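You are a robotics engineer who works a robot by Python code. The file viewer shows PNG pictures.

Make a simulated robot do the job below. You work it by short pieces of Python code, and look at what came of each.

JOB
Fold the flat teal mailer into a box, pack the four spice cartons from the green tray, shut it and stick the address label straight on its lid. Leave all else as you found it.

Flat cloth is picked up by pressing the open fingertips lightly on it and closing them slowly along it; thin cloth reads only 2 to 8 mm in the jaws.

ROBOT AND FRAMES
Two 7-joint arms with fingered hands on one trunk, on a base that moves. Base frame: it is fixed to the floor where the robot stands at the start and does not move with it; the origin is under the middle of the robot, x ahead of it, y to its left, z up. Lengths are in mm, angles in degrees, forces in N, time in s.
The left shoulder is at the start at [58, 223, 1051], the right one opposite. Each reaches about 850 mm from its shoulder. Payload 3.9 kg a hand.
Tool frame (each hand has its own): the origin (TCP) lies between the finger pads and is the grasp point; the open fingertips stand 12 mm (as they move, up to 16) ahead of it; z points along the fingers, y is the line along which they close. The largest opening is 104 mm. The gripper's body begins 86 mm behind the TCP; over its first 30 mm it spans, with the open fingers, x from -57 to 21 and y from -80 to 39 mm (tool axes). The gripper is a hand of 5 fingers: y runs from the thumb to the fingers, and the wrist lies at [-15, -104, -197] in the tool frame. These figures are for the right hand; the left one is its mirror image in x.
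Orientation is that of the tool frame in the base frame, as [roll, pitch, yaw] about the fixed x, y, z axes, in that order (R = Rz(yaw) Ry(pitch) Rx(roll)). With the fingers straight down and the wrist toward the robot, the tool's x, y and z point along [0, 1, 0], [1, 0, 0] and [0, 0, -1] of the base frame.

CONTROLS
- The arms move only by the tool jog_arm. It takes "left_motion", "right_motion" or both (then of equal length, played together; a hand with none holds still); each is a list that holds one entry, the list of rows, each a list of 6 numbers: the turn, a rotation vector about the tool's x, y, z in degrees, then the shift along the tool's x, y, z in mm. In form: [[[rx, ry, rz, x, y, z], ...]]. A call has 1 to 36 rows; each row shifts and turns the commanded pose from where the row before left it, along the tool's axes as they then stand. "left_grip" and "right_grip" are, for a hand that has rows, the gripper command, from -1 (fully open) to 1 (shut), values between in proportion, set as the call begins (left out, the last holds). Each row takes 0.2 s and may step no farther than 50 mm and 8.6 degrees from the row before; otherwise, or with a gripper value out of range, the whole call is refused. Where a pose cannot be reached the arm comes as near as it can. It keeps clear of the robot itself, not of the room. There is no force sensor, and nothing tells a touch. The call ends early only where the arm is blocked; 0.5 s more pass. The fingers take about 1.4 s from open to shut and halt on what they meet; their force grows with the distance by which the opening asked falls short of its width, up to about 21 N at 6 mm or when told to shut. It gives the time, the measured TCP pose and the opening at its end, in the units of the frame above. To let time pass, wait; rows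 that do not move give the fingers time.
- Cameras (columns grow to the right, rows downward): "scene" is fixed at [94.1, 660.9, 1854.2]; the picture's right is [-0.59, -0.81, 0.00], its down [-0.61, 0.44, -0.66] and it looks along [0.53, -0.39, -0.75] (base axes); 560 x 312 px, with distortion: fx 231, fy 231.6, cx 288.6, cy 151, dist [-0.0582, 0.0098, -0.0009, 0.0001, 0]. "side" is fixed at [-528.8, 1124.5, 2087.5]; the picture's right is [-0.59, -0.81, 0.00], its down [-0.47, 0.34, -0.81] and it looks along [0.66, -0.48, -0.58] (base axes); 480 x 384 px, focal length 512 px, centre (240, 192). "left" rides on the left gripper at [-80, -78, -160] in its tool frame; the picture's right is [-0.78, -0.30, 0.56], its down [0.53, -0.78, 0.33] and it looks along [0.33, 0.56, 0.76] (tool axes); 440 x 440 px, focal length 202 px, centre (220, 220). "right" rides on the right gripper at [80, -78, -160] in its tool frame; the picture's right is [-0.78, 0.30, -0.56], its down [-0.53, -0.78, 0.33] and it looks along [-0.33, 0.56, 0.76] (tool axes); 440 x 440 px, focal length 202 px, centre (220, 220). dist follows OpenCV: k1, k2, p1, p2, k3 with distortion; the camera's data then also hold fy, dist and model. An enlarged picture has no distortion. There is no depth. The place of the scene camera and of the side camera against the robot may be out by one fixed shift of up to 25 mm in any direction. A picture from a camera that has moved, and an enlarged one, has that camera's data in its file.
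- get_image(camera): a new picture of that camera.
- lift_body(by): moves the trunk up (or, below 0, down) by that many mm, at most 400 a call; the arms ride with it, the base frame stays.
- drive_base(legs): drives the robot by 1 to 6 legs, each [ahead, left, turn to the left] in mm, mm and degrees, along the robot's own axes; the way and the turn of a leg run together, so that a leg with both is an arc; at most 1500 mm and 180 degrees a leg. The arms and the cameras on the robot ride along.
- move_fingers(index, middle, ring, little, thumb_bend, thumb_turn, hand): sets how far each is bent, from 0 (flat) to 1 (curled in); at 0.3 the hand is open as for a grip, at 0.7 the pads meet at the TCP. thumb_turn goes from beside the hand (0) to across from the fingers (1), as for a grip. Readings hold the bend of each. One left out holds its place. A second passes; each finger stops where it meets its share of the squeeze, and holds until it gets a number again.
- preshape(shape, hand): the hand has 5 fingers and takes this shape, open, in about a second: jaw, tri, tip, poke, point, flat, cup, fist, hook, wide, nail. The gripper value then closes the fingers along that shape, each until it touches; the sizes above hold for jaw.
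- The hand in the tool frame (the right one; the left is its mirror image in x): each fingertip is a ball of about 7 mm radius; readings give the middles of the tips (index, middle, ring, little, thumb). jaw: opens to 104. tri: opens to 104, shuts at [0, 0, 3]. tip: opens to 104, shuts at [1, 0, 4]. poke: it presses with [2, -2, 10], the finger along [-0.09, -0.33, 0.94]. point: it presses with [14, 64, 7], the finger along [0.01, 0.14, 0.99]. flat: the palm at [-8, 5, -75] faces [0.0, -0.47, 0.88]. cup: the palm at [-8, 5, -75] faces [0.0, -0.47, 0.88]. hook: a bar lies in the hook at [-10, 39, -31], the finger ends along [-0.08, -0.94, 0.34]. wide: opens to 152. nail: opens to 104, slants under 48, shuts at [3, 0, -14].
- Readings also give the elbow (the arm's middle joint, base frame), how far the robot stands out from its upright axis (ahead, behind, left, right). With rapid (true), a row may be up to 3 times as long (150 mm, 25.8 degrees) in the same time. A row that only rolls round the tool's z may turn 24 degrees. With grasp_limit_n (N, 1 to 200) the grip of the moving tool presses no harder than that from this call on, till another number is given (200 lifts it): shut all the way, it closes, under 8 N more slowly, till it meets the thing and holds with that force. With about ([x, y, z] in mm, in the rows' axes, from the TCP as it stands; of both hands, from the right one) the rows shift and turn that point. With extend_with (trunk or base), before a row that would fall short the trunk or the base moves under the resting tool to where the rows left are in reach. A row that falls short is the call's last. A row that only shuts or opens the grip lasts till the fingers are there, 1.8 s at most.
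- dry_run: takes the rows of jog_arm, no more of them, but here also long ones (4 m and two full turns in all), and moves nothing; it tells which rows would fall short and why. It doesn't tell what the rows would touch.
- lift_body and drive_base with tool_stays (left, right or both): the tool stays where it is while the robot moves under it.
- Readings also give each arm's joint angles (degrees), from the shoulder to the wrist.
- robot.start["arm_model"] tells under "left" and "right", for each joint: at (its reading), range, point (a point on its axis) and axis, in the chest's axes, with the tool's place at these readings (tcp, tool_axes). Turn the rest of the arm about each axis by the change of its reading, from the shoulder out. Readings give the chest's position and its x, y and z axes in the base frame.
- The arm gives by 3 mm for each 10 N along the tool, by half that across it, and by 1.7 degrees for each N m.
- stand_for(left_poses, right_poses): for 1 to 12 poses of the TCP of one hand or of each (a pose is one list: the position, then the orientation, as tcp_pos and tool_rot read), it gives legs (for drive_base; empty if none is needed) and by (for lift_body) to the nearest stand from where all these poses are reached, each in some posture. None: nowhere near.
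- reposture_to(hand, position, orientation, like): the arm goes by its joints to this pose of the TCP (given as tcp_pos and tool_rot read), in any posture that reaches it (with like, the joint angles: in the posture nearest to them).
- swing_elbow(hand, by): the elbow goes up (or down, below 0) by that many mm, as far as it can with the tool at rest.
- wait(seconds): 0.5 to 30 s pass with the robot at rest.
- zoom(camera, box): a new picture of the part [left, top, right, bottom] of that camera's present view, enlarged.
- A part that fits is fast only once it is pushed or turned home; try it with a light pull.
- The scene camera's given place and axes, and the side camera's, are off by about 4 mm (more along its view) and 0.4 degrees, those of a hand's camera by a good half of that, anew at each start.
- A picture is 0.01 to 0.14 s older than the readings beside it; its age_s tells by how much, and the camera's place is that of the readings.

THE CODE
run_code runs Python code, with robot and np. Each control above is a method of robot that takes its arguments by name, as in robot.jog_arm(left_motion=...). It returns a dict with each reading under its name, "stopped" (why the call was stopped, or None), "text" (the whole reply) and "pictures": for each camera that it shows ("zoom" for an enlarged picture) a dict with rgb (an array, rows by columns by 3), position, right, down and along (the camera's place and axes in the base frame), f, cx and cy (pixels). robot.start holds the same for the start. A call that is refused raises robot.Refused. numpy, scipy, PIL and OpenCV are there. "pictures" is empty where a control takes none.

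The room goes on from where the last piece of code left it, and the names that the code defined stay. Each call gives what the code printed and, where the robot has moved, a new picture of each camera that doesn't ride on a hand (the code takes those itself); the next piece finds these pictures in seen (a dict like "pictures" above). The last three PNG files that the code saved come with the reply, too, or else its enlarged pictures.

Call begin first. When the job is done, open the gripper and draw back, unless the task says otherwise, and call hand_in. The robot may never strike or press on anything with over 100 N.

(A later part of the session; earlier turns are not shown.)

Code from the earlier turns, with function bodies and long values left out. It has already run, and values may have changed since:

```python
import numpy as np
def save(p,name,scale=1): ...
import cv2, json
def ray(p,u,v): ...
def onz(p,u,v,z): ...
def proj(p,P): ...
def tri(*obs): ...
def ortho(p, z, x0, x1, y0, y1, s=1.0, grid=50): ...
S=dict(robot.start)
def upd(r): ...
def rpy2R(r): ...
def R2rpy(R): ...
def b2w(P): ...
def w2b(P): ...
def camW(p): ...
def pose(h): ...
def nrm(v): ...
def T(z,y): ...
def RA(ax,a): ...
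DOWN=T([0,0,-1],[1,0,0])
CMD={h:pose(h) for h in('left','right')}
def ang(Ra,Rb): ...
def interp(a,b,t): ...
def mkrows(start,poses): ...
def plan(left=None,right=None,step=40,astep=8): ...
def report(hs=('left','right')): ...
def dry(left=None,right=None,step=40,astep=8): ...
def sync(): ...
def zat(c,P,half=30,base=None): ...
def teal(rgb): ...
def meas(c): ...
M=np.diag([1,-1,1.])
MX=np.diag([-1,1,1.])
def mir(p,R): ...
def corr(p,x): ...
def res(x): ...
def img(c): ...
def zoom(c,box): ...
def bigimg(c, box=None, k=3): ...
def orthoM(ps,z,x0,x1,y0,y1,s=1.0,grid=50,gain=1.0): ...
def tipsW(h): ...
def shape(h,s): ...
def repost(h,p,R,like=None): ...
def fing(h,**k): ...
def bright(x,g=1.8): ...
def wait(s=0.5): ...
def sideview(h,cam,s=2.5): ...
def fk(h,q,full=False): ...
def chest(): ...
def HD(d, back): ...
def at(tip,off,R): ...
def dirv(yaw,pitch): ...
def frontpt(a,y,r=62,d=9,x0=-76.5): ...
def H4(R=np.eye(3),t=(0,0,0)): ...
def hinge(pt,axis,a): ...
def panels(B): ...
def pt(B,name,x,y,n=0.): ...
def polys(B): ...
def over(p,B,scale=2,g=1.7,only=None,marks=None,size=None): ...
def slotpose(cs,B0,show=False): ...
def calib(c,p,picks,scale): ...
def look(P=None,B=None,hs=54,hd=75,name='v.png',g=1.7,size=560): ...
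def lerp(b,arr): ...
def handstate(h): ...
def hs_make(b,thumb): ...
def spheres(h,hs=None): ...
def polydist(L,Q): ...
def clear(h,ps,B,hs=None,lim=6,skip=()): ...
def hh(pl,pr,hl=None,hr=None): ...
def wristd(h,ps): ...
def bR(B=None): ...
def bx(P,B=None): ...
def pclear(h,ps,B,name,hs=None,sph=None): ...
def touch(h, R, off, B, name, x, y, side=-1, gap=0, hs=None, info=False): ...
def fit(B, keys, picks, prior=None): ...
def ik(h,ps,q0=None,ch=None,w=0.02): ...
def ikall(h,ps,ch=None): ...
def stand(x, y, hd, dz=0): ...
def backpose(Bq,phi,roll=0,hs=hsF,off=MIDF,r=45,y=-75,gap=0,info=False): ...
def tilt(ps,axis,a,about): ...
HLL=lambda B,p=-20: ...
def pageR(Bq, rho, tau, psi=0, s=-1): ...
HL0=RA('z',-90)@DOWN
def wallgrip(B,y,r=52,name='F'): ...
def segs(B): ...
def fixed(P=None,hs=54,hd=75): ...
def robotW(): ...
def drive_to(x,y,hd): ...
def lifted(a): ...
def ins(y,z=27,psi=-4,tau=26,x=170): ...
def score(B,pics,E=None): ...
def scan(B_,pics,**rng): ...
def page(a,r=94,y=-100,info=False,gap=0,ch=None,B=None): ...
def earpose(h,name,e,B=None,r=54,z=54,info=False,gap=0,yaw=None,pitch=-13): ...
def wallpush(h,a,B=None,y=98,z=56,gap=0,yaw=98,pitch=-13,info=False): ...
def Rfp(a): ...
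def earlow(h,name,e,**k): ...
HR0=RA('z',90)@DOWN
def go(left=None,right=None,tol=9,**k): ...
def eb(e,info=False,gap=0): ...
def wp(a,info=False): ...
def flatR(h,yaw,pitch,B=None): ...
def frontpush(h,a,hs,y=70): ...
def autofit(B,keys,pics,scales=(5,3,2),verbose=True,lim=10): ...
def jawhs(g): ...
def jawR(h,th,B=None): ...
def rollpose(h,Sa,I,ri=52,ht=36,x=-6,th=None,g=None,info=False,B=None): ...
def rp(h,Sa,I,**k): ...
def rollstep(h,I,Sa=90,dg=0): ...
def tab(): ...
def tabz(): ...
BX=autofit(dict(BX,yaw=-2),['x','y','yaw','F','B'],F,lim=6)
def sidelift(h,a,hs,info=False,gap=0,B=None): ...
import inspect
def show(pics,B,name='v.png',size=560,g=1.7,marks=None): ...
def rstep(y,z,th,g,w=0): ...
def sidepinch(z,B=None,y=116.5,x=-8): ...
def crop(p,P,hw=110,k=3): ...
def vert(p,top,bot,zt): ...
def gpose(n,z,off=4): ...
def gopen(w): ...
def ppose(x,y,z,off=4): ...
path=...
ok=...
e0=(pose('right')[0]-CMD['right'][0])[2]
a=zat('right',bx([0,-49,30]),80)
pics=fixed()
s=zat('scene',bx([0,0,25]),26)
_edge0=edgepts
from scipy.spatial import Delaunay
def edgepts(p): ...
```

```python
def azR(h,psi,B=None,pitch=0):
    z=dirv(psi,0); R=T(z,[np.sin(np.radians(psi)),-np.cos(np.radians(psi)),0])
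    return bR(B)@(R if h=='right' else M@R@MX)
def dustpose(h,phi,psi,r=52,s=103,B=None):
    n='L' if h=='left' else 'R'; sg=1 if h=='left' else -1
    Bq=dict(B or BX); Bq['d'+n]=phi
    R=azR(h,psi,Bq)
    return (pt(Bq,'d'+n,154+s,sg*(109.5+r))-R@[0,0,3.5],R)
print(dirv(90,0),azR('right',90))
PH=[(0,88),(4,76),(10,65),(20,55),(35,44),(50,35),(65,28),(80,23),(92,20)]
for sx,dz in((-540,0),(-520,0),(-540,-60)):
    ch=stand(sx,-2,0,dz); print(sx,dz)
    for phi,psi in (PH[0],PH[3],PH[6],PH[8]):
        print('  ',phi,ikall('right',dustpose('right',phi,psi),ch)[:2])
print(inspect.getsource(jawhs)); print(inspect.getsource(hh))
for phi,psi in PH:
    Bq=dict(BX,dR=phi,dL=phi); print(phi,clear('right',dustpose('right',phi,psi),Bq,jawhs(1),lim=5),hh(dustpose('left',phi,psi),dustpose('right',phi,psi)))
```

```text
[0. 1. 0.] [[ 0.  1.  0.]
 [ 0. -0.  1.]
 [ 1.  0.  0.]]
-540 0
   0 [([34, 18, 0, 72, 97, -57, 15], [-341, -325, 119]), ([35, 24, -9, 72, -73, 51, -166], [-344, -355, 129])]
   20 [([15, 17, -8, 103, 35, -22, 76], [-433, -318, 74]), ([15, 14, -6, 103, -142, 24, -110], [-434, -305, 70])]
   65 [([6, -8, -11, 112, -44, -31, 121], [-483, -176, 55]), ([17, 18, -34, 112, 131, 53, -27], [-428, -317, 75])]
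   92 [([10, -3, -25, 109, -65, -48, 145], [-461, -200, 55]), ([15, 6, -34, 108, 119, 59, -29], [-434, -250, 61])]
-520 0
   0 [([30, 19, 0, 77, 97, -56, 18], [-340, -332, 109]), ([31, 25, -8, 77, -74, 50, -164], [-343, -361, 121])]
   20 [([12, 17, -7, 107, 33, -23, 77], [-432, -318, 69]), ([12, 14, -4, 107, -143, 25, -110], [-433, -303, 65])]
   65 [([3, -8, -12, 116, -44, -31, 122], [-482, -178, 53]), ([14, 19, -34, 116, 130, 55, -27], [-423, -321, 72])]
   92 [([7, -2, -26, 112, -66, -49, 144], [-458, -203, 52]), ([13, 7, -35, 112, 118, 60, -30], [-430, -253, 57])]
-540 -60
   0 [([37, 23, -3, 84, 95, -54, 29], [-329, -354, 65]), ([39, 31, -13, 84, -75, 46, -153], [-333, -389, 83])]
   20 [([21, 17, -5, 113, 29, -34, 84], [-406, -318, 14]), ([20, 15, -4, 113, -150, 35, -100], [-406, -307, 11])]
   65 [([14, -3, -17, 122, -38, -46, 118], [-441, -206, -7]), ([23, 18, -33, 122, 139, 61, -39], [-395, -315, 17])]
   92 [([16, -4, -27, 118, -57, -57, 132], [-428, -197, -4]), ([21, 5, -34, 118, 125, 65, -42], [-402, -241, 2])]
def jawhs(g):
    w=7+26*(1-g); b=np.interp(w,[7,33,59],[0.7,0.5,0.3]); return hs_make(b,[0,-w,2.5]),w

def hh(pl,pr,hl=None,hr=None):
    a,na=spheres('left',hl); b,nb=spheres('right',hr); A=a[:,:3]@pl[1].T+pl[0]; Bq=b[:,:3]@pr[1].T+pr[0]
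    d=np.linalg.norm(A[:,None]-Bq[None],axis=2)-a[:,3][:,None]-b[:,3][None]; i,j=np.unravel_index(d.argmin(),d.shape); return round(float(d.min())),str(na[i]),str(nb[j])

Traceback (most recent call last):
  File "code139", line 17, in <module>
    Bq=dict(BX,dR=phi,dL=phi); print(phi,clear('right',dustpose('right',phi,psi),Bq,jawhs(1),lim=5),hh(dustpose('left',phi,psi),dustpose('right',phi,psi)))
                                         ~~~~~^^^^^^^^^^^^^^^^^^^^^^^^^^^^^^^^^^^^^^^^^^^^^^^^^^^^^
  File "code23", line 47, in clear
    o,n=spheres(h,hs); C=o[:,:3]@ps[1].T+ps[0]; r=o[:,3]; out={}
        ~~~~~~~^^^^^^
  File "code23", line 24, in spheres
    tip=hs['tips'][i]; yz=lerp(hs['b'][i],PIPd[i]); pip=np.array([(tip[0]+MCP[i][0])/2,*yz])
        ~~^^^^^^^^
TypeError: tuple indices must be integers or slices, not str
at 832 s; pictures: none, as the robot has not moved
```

```python
def azR(h,psi,B=None,pitch=0):
    R=T(dirv(psi,0)*np.cos(np.radians(pitch))+np.array([0,0,-np.sin(np.radians(pitch))]),[np.sin(np.radians(psi)),-np.cos(np.radians(psi)),0])
    return bR(B)@(R if h=='right' else M@R@MX)
def dustpose(h,phi,psi,r=52,s=103,B=None,pitch=0):
    n='L' if h=='left' else 'R'; sg=1 if h=='left' else -1
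    Bq=dict(B or BX); Bq['d'+n]=phi
    R=azR(h,psi,Bq,pitch)
    return (pt(Bq,'d'+n,154+s,sg*(109.5+r))-R@[0,0,3.5],R)
PH=[(0,84),(4,74),(10,64),(20,55),(35,45),(50,37),(65,31),(80,26),(92,23)]
for sx,dz,pi in((-620,-60,0),(-620,-60,20),(-600,0,20),(-650,-100,15)):
    ch=stand(sx,-2,0,dz); print(sx,dz,pi)
    for phi,psi in (PH[0],PH[3],PH[6],PH[8]):
        print('  ',phi,ikall('right',dustpose('right',phi,psi,pitch=pi),ch)[:2])
hs1=jawhs(1)[0]
for phi,psi in PH:
    Bq=dict(BX,dR=phi,dL=phi); a,b=dustpose('left',phi,psi,pitch=15),dustpose('right',phi,psi,pitch=15)
    print(phi,clear('right',b,Bq,hs1,lim=5),hh(a,b,hs1,hs1))
```

```text
-620 -60 0
   0 [([50, 17, -3, 64, 92, -54, 21], [-351, -320, 98]), ([51, 25, -17, 64, -74, 45, -161], [-355, -358, 113])]
   20 [([33, 17, -10, 95, 33, -29, 80], [-421, -316, 42]), ([33, 17, -10, 95, -147, 29, -100], [-421, -317, 42])]
   65 [([25, -4, -11, 107, -30, -39, 114], [-458, -200, 11]), ([35, 19, -34, 107, 146, 54, -34], [-418, -324, 46])]
   92 [([27, -5, -20, 104, -50, -48, 131], [-451, -189, 15]), ([32, 6, -31, 104, 132, 58, -38], [-425, -248, 26])]
-620 -60 20
   0 [([57, 28, -21, 70, 84, -52, 32], [-342, -373, 140]), ([64, 38, -42, 70, -79, 40, -148], [-346, -415, 181])]
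   20 [([42, 23, -17, 99, 26, -51, 85], [-388, -350, 79]), ([51, 38, -36, 99, -154, 43, -73], [-383, -417, 133])]
   65 [([36, 4, -19, 110, -19, -69, 104], [-403, -244, 38]), ([122, 25, -138, 110, -162, 70, 25], [-299, -354, 430])]
   92 [([37, -2, -24, 107, -34, -74, 111], [-400, -207, 41]), ([107, 26, -117, 107, -161, 87, 12], [-279, -355, 360])]
-600 0 20
   0 [([48, 24, -17, 66, 84, -51, 23], [-353, -355, 175]), ([53, 34, -37, 66, -78, 40, -158], [-353, -398, 209])]
   20 [([32, 21, -16, 96, 25, -43, 81], [-412, -339, 117]), ([36, 29, -26, 96, -157, 39, -86], [-408, -377, 140])]
   65 [([25, 4, -18, 106, -23, -59, 107], [-438, -240, 80]), ([29, 12, -27, 106, 158, 63, -62], [-424, -285, 93])]
   92 [([27, -2, -24, 103, -38, -66, 117], [-433, -209, 83]), ([104, 20, -130, 103, -162, 85, 25], [-265, -322, 421])]
-650 -100 15
   0 [([64, 25, -18, 64, 85, -54, 32], [-341, -358, 114]), ([70, 34, -39, 64, -77, 43, -149], [-347, -400, 149])]
   20 [([49, 22, -16, 96, 28, -49, 86], [-386, -345, 51]), ([57, 36, -36, 96, -152, 41, -73], [-385, -411, 103])]
   65 [([43, 4, -18, 107, -18, -67, 106], [-399, -242, 12]), ([129, 23, -141, 107, -162, 68, 30], [-323, -345, 413])]
   92 [([44, -2, -24, 105, -33, -73, 113], [-395, -207, 15]), ([113, 26, -117, 105, -162, 85, 13], [-300, -354, 335])]
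0 {'dR:thumb': -2.0, 'dR:index': -1.0, 'dR:ring': -1.0, 'dR:middle': -1.0} (307, 'index', 'index')
4 {'dR:thumb': -2.0, 'dR:ring': -2.0, 'dR:middle': -2.0, 'dR:index': -1.0} (306, 'thumb', 'thumb')
10 {'dR:ring': -3.0, 'dR:thumb': -2.0, 'dR:middle': -2.0, 'dR:index': -1.0, 'dR:little': 5.0} (302, 'thumb', 'thumb')
20 {'dR:ring': -3.0, 'dR:thumb': -2.0, 'dR:middle': -2.0, 'dR:index': -1.0, 'dR:little': 5.0} (290, 'thumb', 'thumb')
35 {'dR:thumb': -2.0, 'dR:ring': -2.0, 'dR:middle': -2.0, 'dR:index': -1.0, 'dR:little': 5.0} (266, 'thumb', 'thumb')
50 {'dR:thumb': -2.0, 'dR:index': -1.0, 'dR:middle': -1.0, 'dR:ring': -0.0} (240, 'thumb', 'thumb')
65 {'dR:index': -2.0, 'dR:thumb': -2.0, 'dR:middle': -1.0, 'dR:ring': 1.0} (188, 'wrist', 'wrist')
80 {'dR:index': -2.0, 'dR:thumb': -2.0, 'dR:middle': -1.0, 'dR:ring': 2.0} (123, 'wrist', 'wrist')
92 {'dR:index': -3.0, 'dR:thumb': -3.0, 'dR:middle': -1.0, 'dR:ring': 3.0} (78, 'wrist', 'wrist')
at 832 s; pictures: none, as the robot has not moved
```

```python
go(right=[(np.array([-90,-330,170.]),HR0)],left=[(np.array([-110,200,170.]),HL0)],step=30)
upd(robot.lift_body(by=60)); sync()
drive_to(-620,-2,0); report(); print(chest())
preL=dustpose('left',0,84,r=135,pitch=15); preR=dustpose('right',0,84,r=135,pitch=15)
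midL=(np.array([-90,330,215.]),azR('left',85,pitch=50)); midR=(np.array([-90,-330,215.]),azR('right',85,pitch=50))
print(dry(left=[midL,preL],right=[midR,preR]))
print(ikall('left',preL,chest())[:1],ikall('right',preR,chest())[:1])
```

```text
left at [-107.2  198.1  169.8] err [ 2.8 -1.9 -0.2] ang 0.2 w 46.6 J [52, 73, -16, 108, 120, -101, -52]
right at [ -89.  -328.4  167.2] err [ 1.   1.6 -2.8] ang 0.4 w 62.9 J [66, 52, -28, 118, 107, -97, -27]
robot [-615.5   -0.7    0.4]
left at [-250.9  341.3  229.3] err [0. 0. 0.] ang 0.0 w 46.6 J [49, 65, -12, 104, 113, -107, -51]
right at [-232.2 -189.4  229.6] err [0. 0. 0.] ang 0.0 w 62.9 J [62, 49, -29, 113, 104, -99, -30]
(array([-622.8,    2.3,  343.2]), array([[ 1. , -0. ,  0.1],
       [ 0. ,  1. ,  0. ],
       [-0.1, -0. ,  1. ]]))
every row is in reach
left fingertips at the last pose, as now bent (base frame): [[516.0, 647.0, 968.0], [514.0, 652.0, 951.0], [510.0, 658.0, 937.0], [503.0, 673.0, 926.0], [460.0, 618.0, 962.0]]
right fingertips at the last pose, as now bent (base frame): [[726.0, 204.0, 966.0], [727.0, 200.0, 950.0], [730.0, 192.0, 935.0], [738.0, 179.0, 923.0], [652.0, 177.0, 960.0]]
[([55, 24, -3, 53, 87, -64, 13], [-343, 358, 164])] [([54, 25, -3, 54, 87, -64, 14], [-346, -359, 162])]
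at 837 s; pictures: scene, side
```

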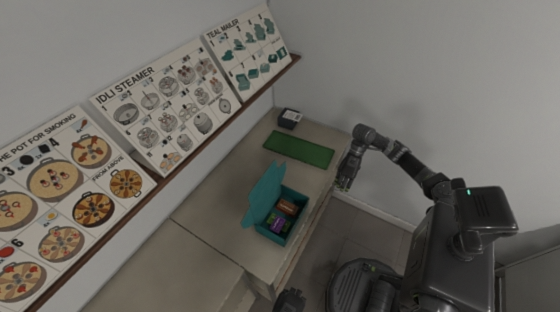

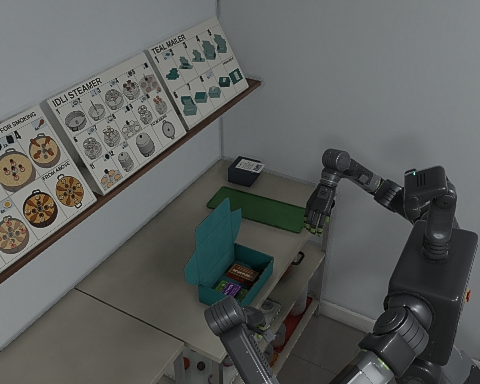

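```python
ok=go(left=[midL,preL],right=[midR,preR],step=30,astep=7,lg=0.1,rg=0.1,grasp_limit_n=200)
pics=fixed((30,0,110),62,85); Bq=autofit(BX,['x','y','yaw','B'],pics); show(pics,Bq)
hp=[img('left'),img('right')]; show(hp,Bq,'w.png',size=660,g=1.3)
```

```text
left at [ 71.4 246.1 182.2] err [ 1.8 -0.  -1.2] ang 0.4 w 46.6 J [56, 31, -18, 54, 101, -56, 14]
right at [  69.4 -248.5  181.4] err [ 1.5  1.1 -2. ] ang 0.3 w 46.6 J [55, 31, -16, 55, 100, -57, 14]
{'x': -14.6, 'y': -1.5, 'yaw': 0.3, 'B': 88.1} median 0.50 inl 0.91
at 843 s; pictures: scene, side, v.png, w.png
```

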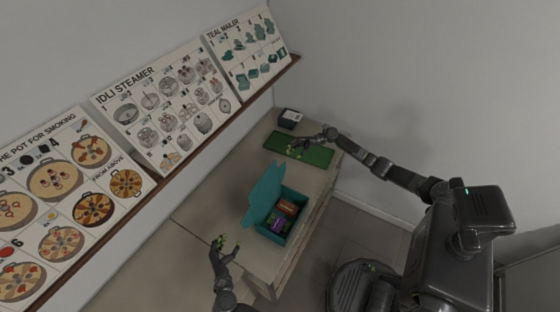

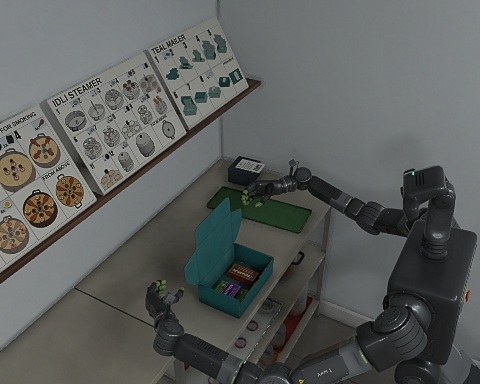

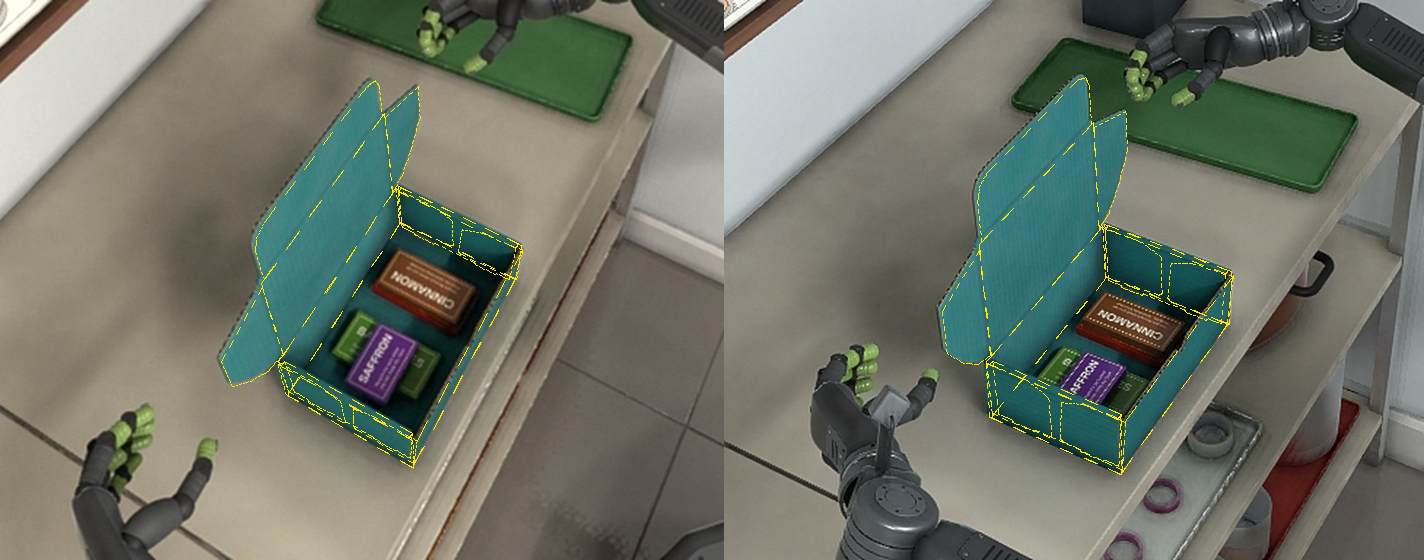

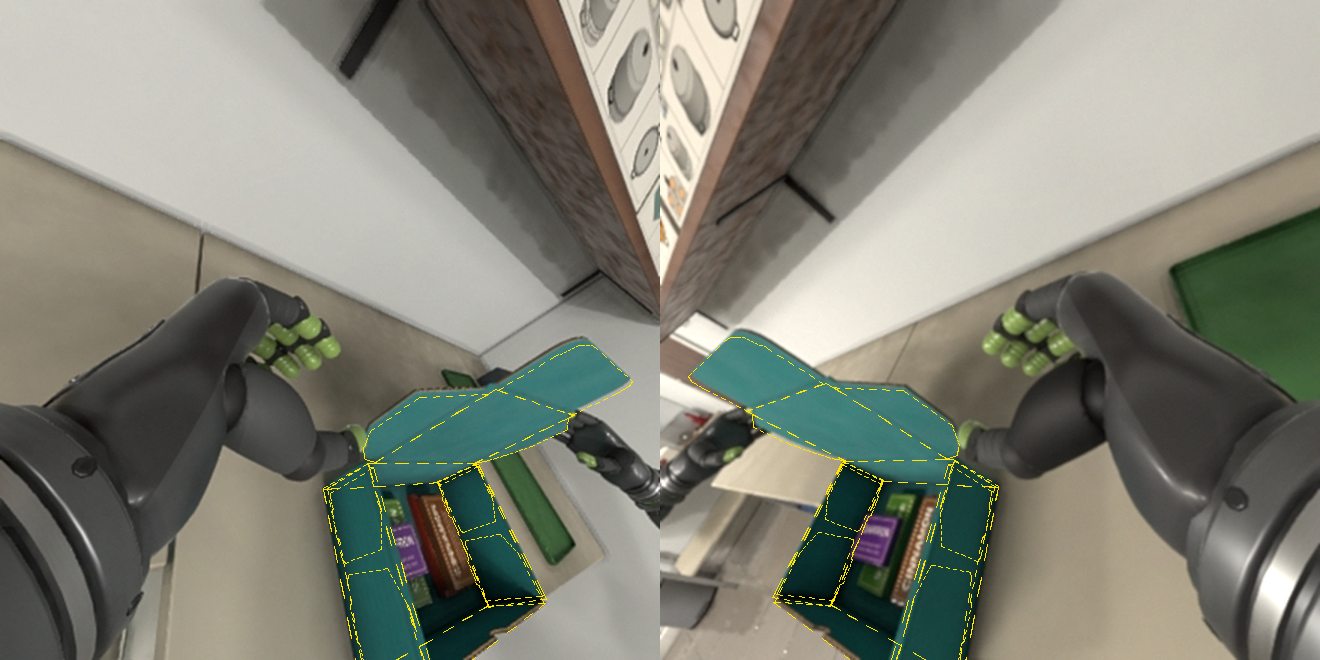

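```python
hz=[zat('left',bx([40,0,130]),110),zat('right',bx([40,0,130]),110)]
BX.update(autofit(Bq,['x','y','yaw','B','lid'],pics+hz))
def dboth(lst,r=48,**k):
    return dict(left=[dustpose('left',a,b,r=r,pitch=15,**k) for a,b in lst],right=[dustpose('right',a,b,r=r,pitch=15,**k) for a,b in lst])
go(**dboth([(0,84)]),step=15)
go(**dboth([(0,84)]),lg=1,rg=1); wait(0.5); report()
print(tipsW('left'),tipsW('right'),sep='\n')
print(dry(**dboth(PH[1:])))
go(**dboth(PH[1:4]),step=5,astep=4)
Bq=dict(BX,dL=20,dR=20); pics=fixed((30,0,110),62,85); show(pics,Bq)
show([img('left'),img('right')],Bq,'w.png',size=660,g=1.3)
```

```text
{'x': -11.2, 'y': -2.4, 'yaw': -0.1, 'B': 89.7, 'lid': -2.3} median 0.90 inl 0.85
left at [ 70.3 157.3 181.4] err [-0.1 -1.  -1.9] ang 0.3 w 46.6 J [53, 27, -22, 65, 93, -47, 25]
right at [  70.3 -162.6  182.7] err [ 0.5  0.8 -0.6] ang 0.3 w 46.6 J [53, 28, -22, 64, 94, -48, 24]
left at [ 70.3 156.8 181.1] err [-0.  -1.5 -2.2] ang 0.2 w 0.2 J [53, 27, -22, 65, 93, -47, 25]
right at [  70.3 -162.3  182.3] err [ 0.6  1.1 -1. ] ang 0.3 w 0.0 J [53, 28, -22, 64, 94, -48, 24]
left at [ 70.3 156.7 181.2] err [ 0.  -1.6 -2.1] ang 0.2 w 0.2 J [53, 27, -22, 65, 93, -47, 25]
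right at [  70.4 -162.3  182.6] err [ 0.7  1.1 -0.7] ang 0.3 w 0.0 J [53, 28, -22, 64, 94, -48, 24]
[[ 74.4 152.3 184.5]
 [ 73.5 155.6 171.2]
 [ 71.8 163.7 155.1]
 [ 68.3 180.3 142.8]
 [ 62.  151.9 181.1]]
[[  75.  -158.   184.4]
 [  73.1 -161.4  171.8]
 [  72.1 -169.5  155.9]
 [  69.7 -184.8  143.6]
 [  62.3 -159.8  181.9]]
every row is in reach
left fingertips at the last pose, as now bent (base frame): [[504.0, 493.0, 968.0], [500.0, 492.0, 954.0], [492.0, 492.0, 939.0], [475.0, 489.0, 927.0], [502.0, 480.0, 965.0]]
right fingertips at the last pose, as now bent (base frame): [[595.0, 292.0, 966.0], [592.0, 291.0, 954.0], [587.0, 284.0, 937.0], [575.0, 274.0, 926.0], [584.0, 299.0, 964.0]]
left at [ 53.3 154.6 183.1] err [ 1.  -0.3 -0.9] ang 0.5 w 0.2 J [38, 24, -19, 95, 26, -40, 88]
right at [  51.3 -161.2  181.4] err [-0.5 -1.3 -2.6] ang 0.2 w 0.0 J [37, 24, -18, 96, 27, -40, 87]
at 851 s; pictures: scene, side, v.png, w.png
```

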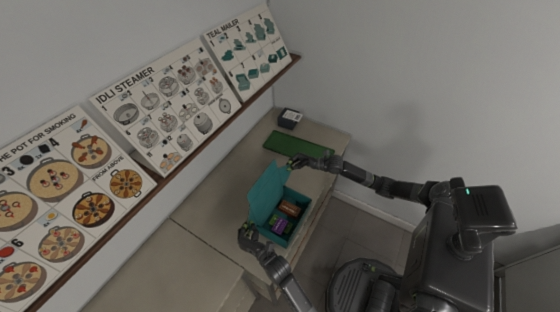

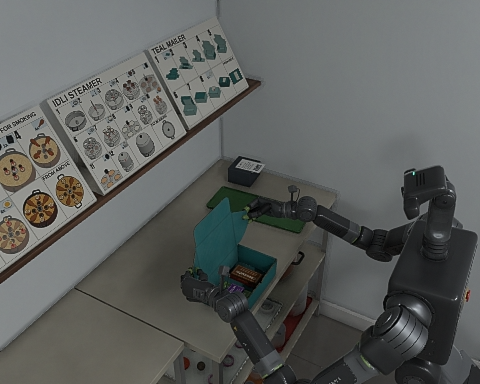

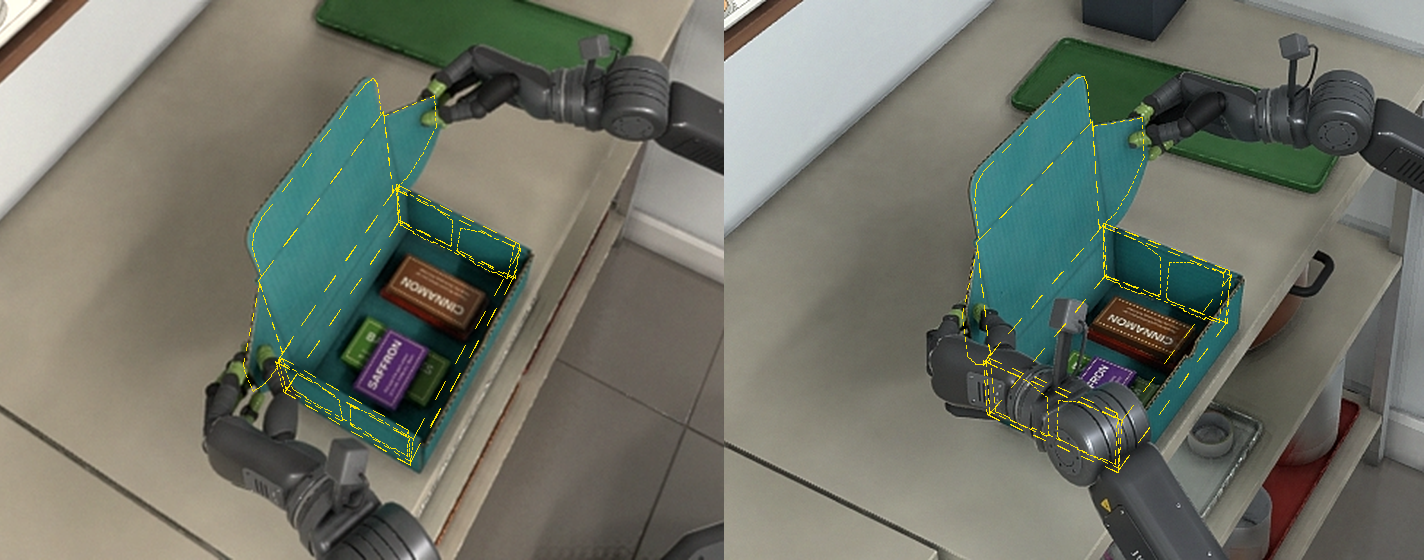

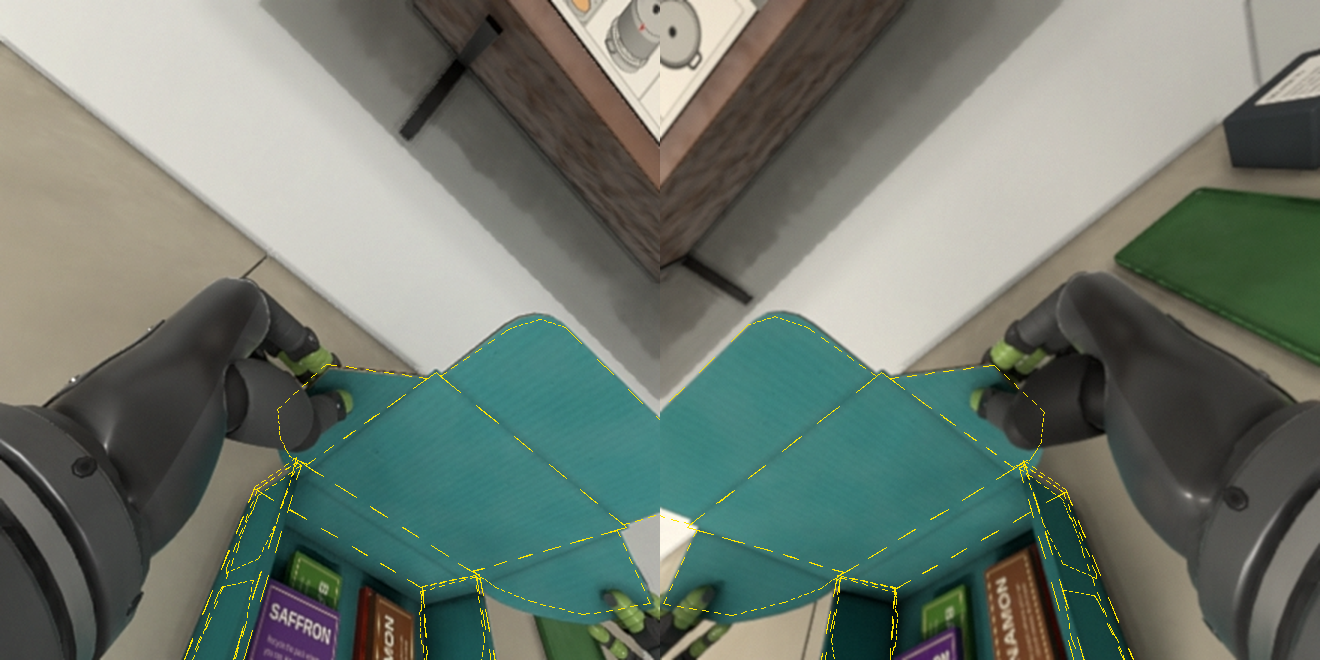

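```python
def allpics(hs=62,hd=85,P=(30,0,110),hz=110):
    o=fixed(P,hs,hd)
    for c in('left','right'):
        z=zat(c,bx([40,0,110]),hz)
        if z is not None: o.append(z)
    return o
pics=allpics(); B1=autofit(dict(Bq,x=-19,lid=-5),['x','y','yaw','B','lid','dL','dR'],pics)
go(**dboth([(35,45),(50,37)]),step=5,astep=4)
pics=allpics(); B1=autofit(dict(B1,dL=50,dR=50),['x','y','yaw','B','lid','dL','dR'],pics); show(pics[:2],B1)
show([img('left'),img('right')],B1,'w.png',size=660,g=1.3)
```

```text
{'x': -25.3, 'y': -2.8, 'yaw': -0.8, 'B': 87.5, 'lid': -4.3, 'dL': 23.4, 'dR': 18.5} median 0.79 inl 0.90
left at [ 32.3 142.  185.8] err [1.1 2.1 0.8] ang 0.8 w 0.2 J [31, 9, -17, 105, -11, -54, 105]
right at [  31.6 -147.   185.4] err [ 0.9 -2.1  0.4] ang 0.2 w 0.0 J [30, 10, -16, 105, -10, -53, 105]
{'x': -21.5, 'y': 0.0, 'yaw': -0.7, 'B': 89.2, 'lid': -5.1, 'dL': 52.6, 'dR': 45.7} median 1.07 inl 0.76
at 852 s; pictures: scene, side, v.png, w.png
```

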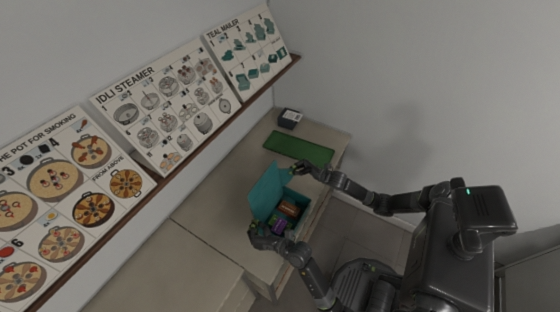

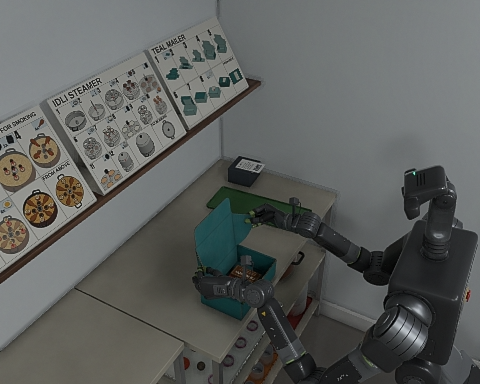

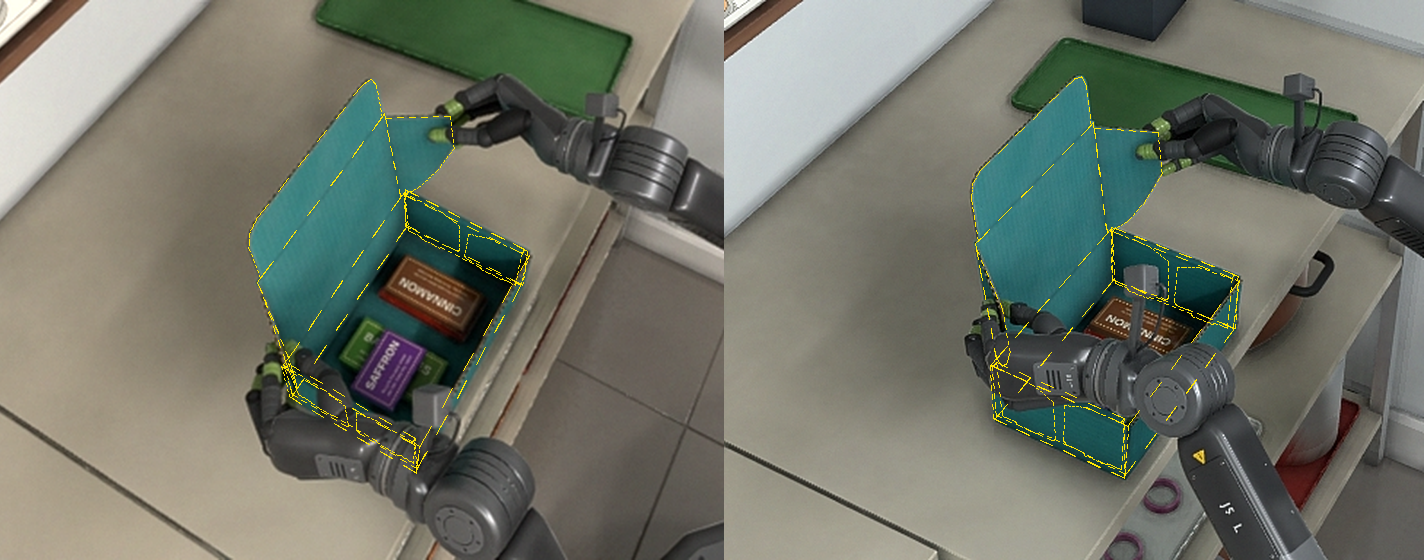

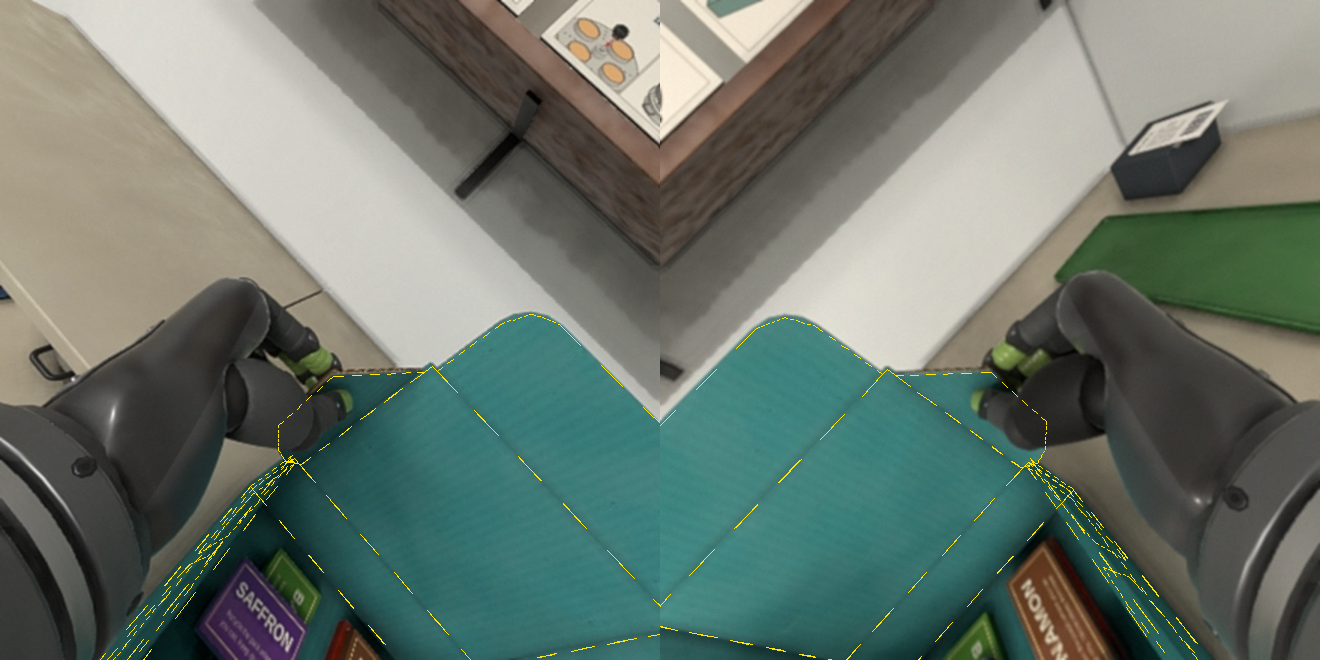

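```python
print(dry(**dboth([(65,30),(80,24),(92,21)])))
go(**dboth([(65,30),(80,24),(92,21)]),step=4,astep=3)
pics=allpics(); B1=autofit(dict(B1,dL=90,dR=88),['x','y','yaw','B','lid','dL','dR'],pics); show(pics[:2],B1)
show([img('left'),img('right')],B1,'w.png',size=660,g=1.3)
for h in('left','right'): print(b2w(np.array(S[h+'_elbow'])))
```

```text
every row is in reach
left fingertips at the last pose, as now bent (base frame): [[504.0, 493.0, 969.0], [500.0, 493.0, 954.0], [492.0, 492.0, 938.0], [475.0, 488.0, 927.0], [502.0, 481.0, 965.0]]
right fingertips at the last pose, as now bent (base frame): [[595.0, 293.0, 968.0], [592.0, 290.0, 951.0], [587.0, 285.0, 938.0], [575.0, 274.0, 926.0], [584.0, 299.0, 963.0]]
left at [ 21.7 111.7 185. ] err [ 2.2  5.2 -0.5] ang 0.8 w 0.2 J [39, 10, -37, 103, -34, -75, 133]
right at [  21.  -116.9  184.9] err [ 1.9 -5.4 -0.6] ang 0.9 w 0.0 J [38, 10, -36, 103, -34, -75, 132]
{'x': -16.0, 'y': -4.2, 'yaw': 0.1, 'B': 86.9, 'lid': 1.0, 'dL': 89.5, 'dR': 93.0} median 1.18 inl 0.74
[-391.7  263.4   81.7]
[-394.6 -267.8   78.3]
at 855 s; pictures: scene, side, v.png, w.png
```

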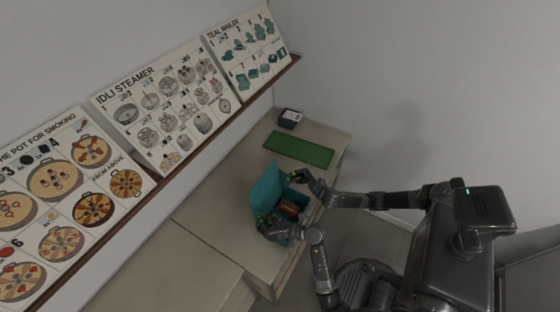

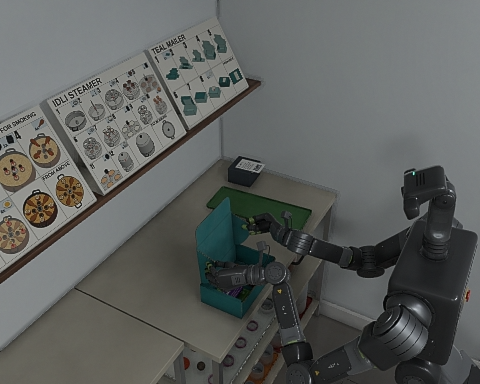

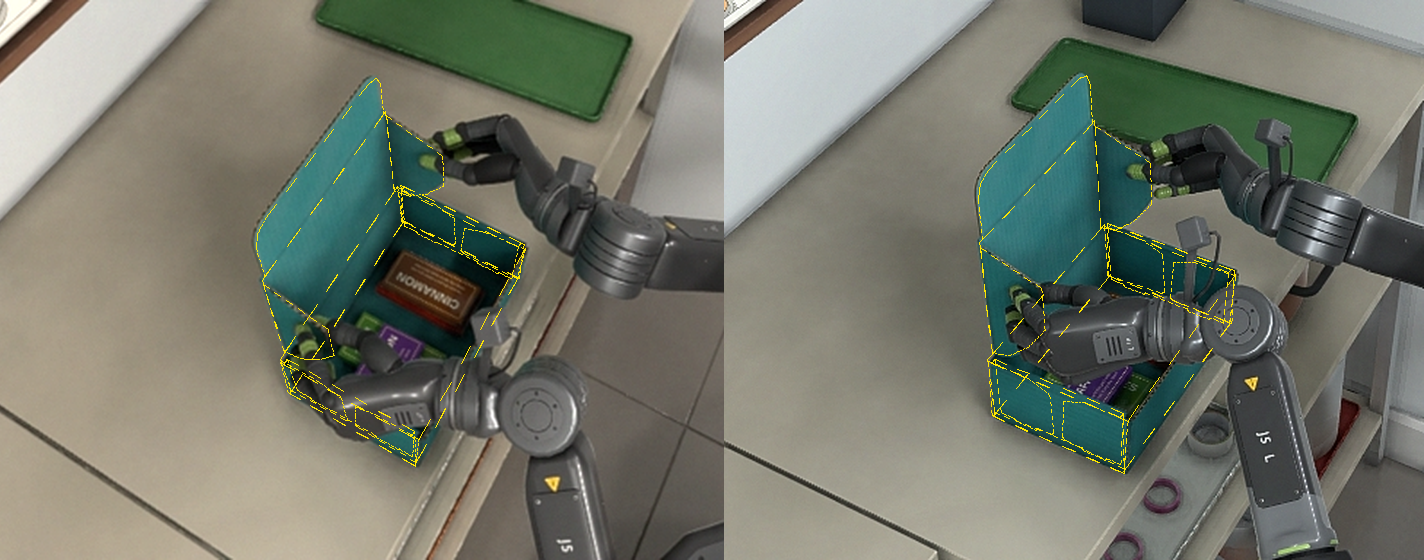

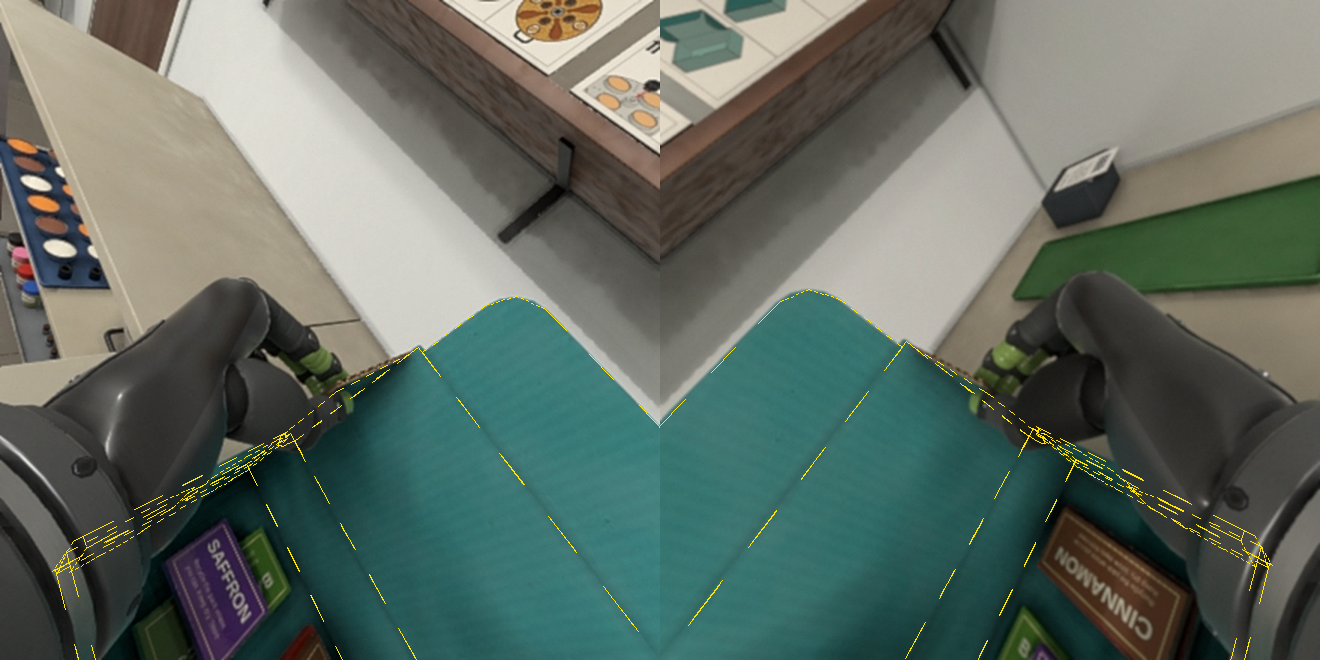

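```python
go(**dboth([(80,24),(62,32)]),step=6,astep=4)
go(**dboth([(62,32)]),lg=0.2,rg=0.2)
go(**dboth([(60,36)],r=105),step=12)
pics=allpics(); B1=autofit(dict(B1,dL=58,dR=58),['x','y','yaw','B','lid','dL','dR'],pics); B1=autofit(B1,['x','y','yaw','B','lid','dL','dR'],pics); show(pics[:2],B1)
show([img('left'),img('right')],B1,'w.png',size=660,g=1.3)
```

```text
left at [ 25.2 130.5 185.5] err [-0.2 -0.9  0.3] ang 0.3 w 0.2 J [38, 20, -36, 106, -18, -64, 130]
right at [  26.  -137.2  185.8] err [ 1.  -0.9  0.6] ang 0.1 w 0.0 J [37, 20, -32, 106, -18, -63, 127]
left at [ 25.2 130.2 185.7] err [-0.2 -1.2  0.5] ang 0.3 w 42.0 J [38, 20, -36, 106, -18, -64, 130]
right at [  25.1 -136.   184.4] err [ 0.1  0.3 -0.8] ang 0.2 w 40.2 J [37, 20, -32, 106, -18, -63, 127]
left at [-21.9 159.9 187.8] err [ 1.  -1.7  0.4] ang 0.5 w 42.0 J [32, 30, -32, 118, -11, -63, 129]
right at [ -21.7 -165.4  187.2] err [ 1.8  1.  -0.2] ang 0.3 w 40.2 J [30, 29, -29, 118, -10, -62, 126]
{'x': -18.6, 'y': -3.8, 'yaw': 0.3, 'B': 87.0, 'lid': 0.8, 'dL': 55.9, 'dR': 58.5} median 0.68 inl 0.92
{'x': -18.6, 'y': -3.8, 'yaw': 0.3, 'B': 87.0, 'lid': 0.8, 'dL': 55.9, 'dR': 58.5} median 0.67 inl 0.92
at 861 s; pictures: scene, side, v.png, w.png
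```

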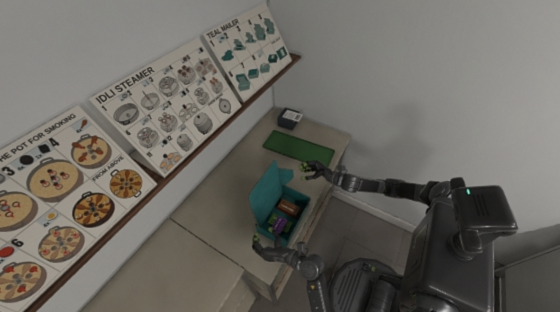

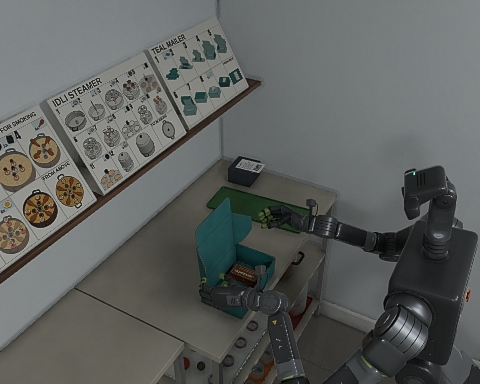

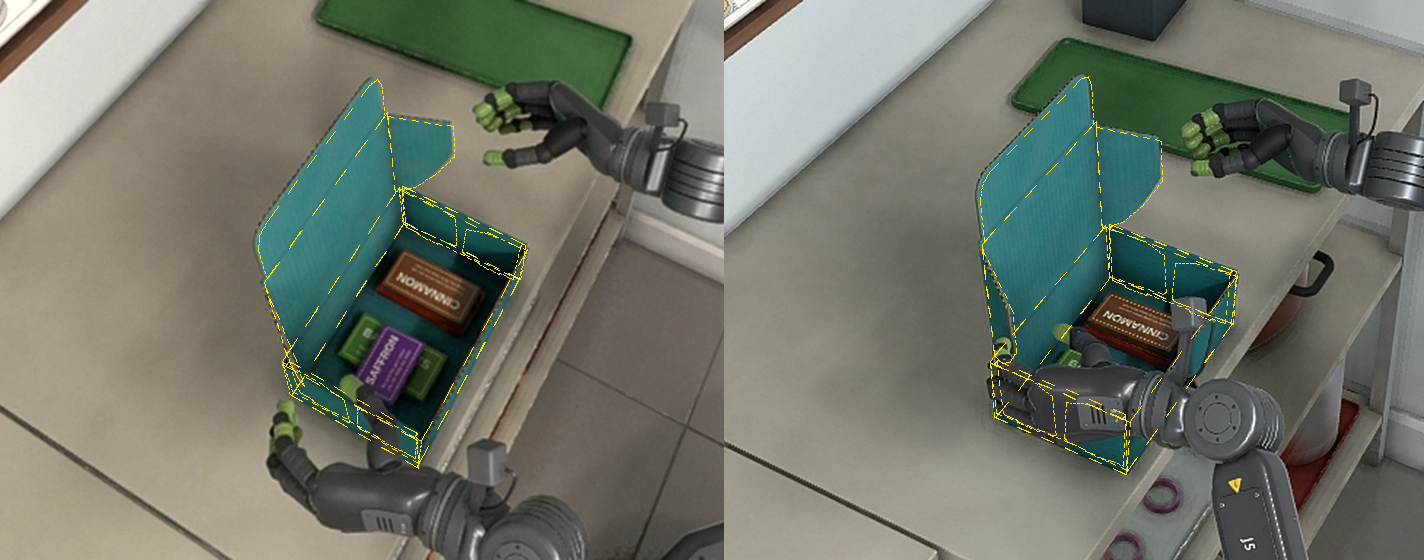

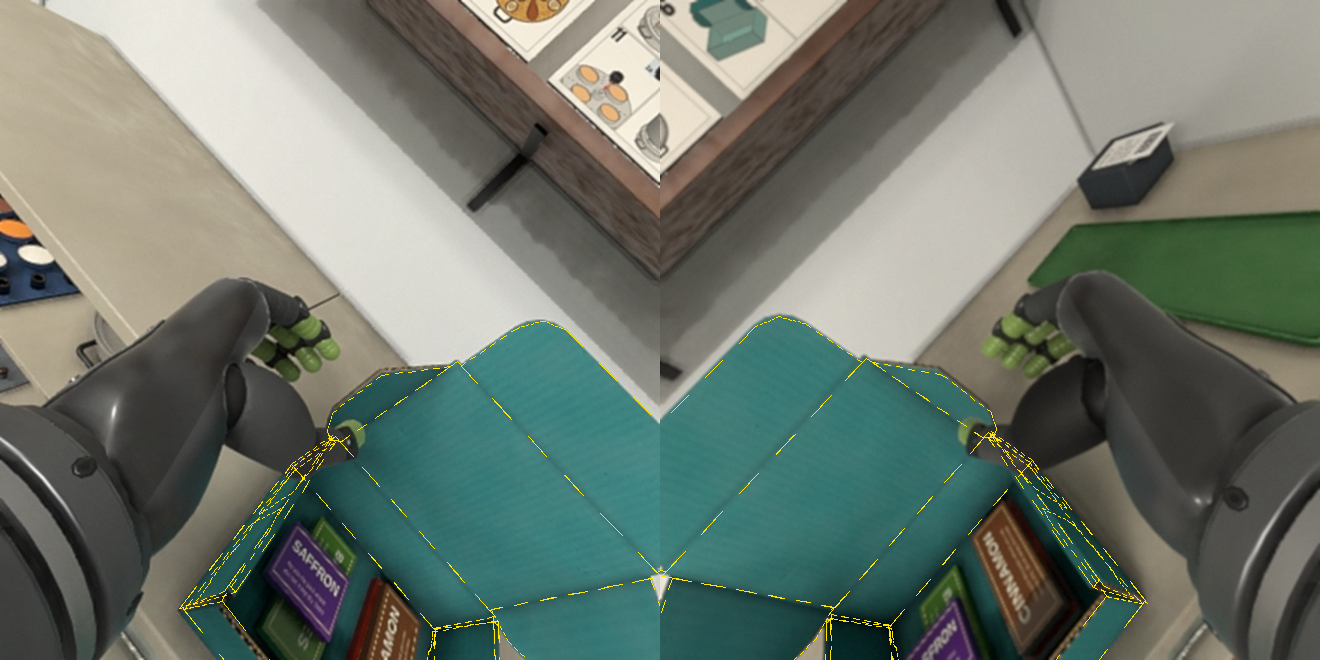

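```python
BX.update(B1)
def overpose(h,phi,psi=100,pitch=5,d=44,s=98,back=0):
    sg=1 if h=='left' else -1; f=np.radians(phi); r=(d+8.3*np.cos(f))/np.sin(f)
    R=azR(h,psi,BX,pitch)
    P=pt(BX,'lid',154+s,sg*(109.5+r*np.cos(f)+8.3*np.sin(f)+back),d)
    return (P-R@[0,-28.5,2.5],R)
hs2=jawhs(0.2)[0]
for phi in (57,70,90,110,128):
    print(phi,overpose('right',phi)[0],clear('right',overpose('right',phi),dict(BX,dR=phi),hs2,lim=8),ikall('right',overpose('right',phi),chest())[:1])
def ob(lst,**k): return dict(left=[overpose('left',a,**k) for a in lst],right=[overpose('right',a,**k) for a in lst])
mid={h:[(np.array([-10,sg*215,187.]),azR(h,60,BX,10)),overpose(h,57,back=45)] for h,sg in(('left',1),('right',-1))}
print(dry(**mid))
go(**mid,step=20,astep=7)
go(**ob([57],back=8),step=12)
print(tipsW('left'),tipsW('right'),sep='\n'); print(pt(BX,'lid',252,109.5),pt(BX,'lid',252,-109.5))
go(**ob([57,70,80,90]),step=5)
pics=allpics(); B1=autofit(dict(BX,dL=90,dR=90),['x','y','yaw','B','lid','dL','dR'],pics); show(pics[:2],B1)
show([img('left'),img('right')],B1,'w.png',size=660,g=1.3)
```

```text
57 [  51.  -148.9  179.2] {'dR:thumb': -0.0} [([59, 14, 0, 40, 93, -74, 4], [-314, -304, 172])]
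70 [  50.9 -135.3  179.2] {'dR:thumb': -0.0} [([59, 14, -2, 42, 93, -72, 5], [-315, -300, 168])]
90 [  50.9 -118.7  179.2] {'dR:thumb': -1.0, 'lid:index': 2.0, 'lid:middle': 3.0, 'dR:index': 4.0, 'dR:middle': 5.0, 'lid:ring': 6.0, 'dR:ring': 7.0} [([58, 13, -4, 44, 94, -70, 6], [-317, -294, 163])]
110 [  50.8 -103.3  179.2] {'dR:thumb': -1.0, 'lid:index': 2.0, 'lid:middle': 3.0, 'lid:ring': 6.0} [([57, 12, -5, 46, 94, -68, 7], [-318, -289, 160])]
128 [ 50.7 -86.6 179.2] {'dR:thumb': -1.0, 'lid:index': 2.0, 'lid:middle': 3.0, 'lid:ring': 6.0} [([57, 11, -7, 47, 95, -66, 8], [-319, -284, 157])]
every row is in reach
left fingertips at the last pose, as now bent (base frame): [[521.0, 578.0, 965.0], [520.0, 579.0, 948.0], [519.0, 584.0, 931.0], [517.0, 598.0, 917.0], [465.0, 564.0, 959.0]]
right fingertips at the last pose, as now bent (base frame): [[673.0, 250.0, 964.0], [674.0, 249.0, 947.0], [678.0, 245.0, 930.0], [686.0, 235.0, 918.0], [627.0, 216.0, 958.0]]
left at [ 49.5 184.8 179.1] err [ 0.3 -2.2 -0.1] ang 0.4 w 42.0 J [88, 34, -116, 39, 29, 61, 153]
right at [  52.6 -194.8  178.4] err [ 1.4 -0.9 -0.8] ang 0.3 w 40.2 J [87, 32, -118, 34, 30, 65, 154]
left at [ 50.2 150.6 179.8] err [0.7 0.6 0.6] ang 0.4 w 41.7 J [88, 33, -115, 45, 29, 55, 151]
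right at [  52.7 -155.   178.4] err [ 1.6  1.9 -0.8] ang 0.1 w 40.2 J [88, 32, -116, 40, 30, 58, 152]
[[ 76.8 141.4 185.8]
 [ 77.7 142.6 168. ]
 [ 77.4 148.4 151.3]
 [ 82.5 161.3 138.1]
 [ 21.6 152.4 179.9]]
[[  79.8 -145.8  184.2]
 [  79.7 -146.5  167.4]
 [  81.8 -152.   150.5]
 [  85.1 -164.8  138.5]
 [  23.2 -157.3  178.9]]
[ 65.1 106.1 177.3] [  66.3 -112.9  177.3]
left at [ 50.4 110.6 180.3] err [ 0.8 -1.3  1.1] ang 0.3 w 42.9 J [88, 31, -113, 48, 30, 50, 150]
right at [  52.7 -119.3  178.1] err [ 1.9 -0.5 -1.1] ang 0.2 w 41.1 J [88, 31, -115, 46, 30, 53, 150]
{'x': -17.2, 'y': -3.1, 'yaw': 0.7, 'B': 86.7, 'lid': 0.6, 'dL': 96.9, 'dR': 95.0} median 0.95 inl 0.78
at 867 s; pictures: scene, side, v.png, w.png
```

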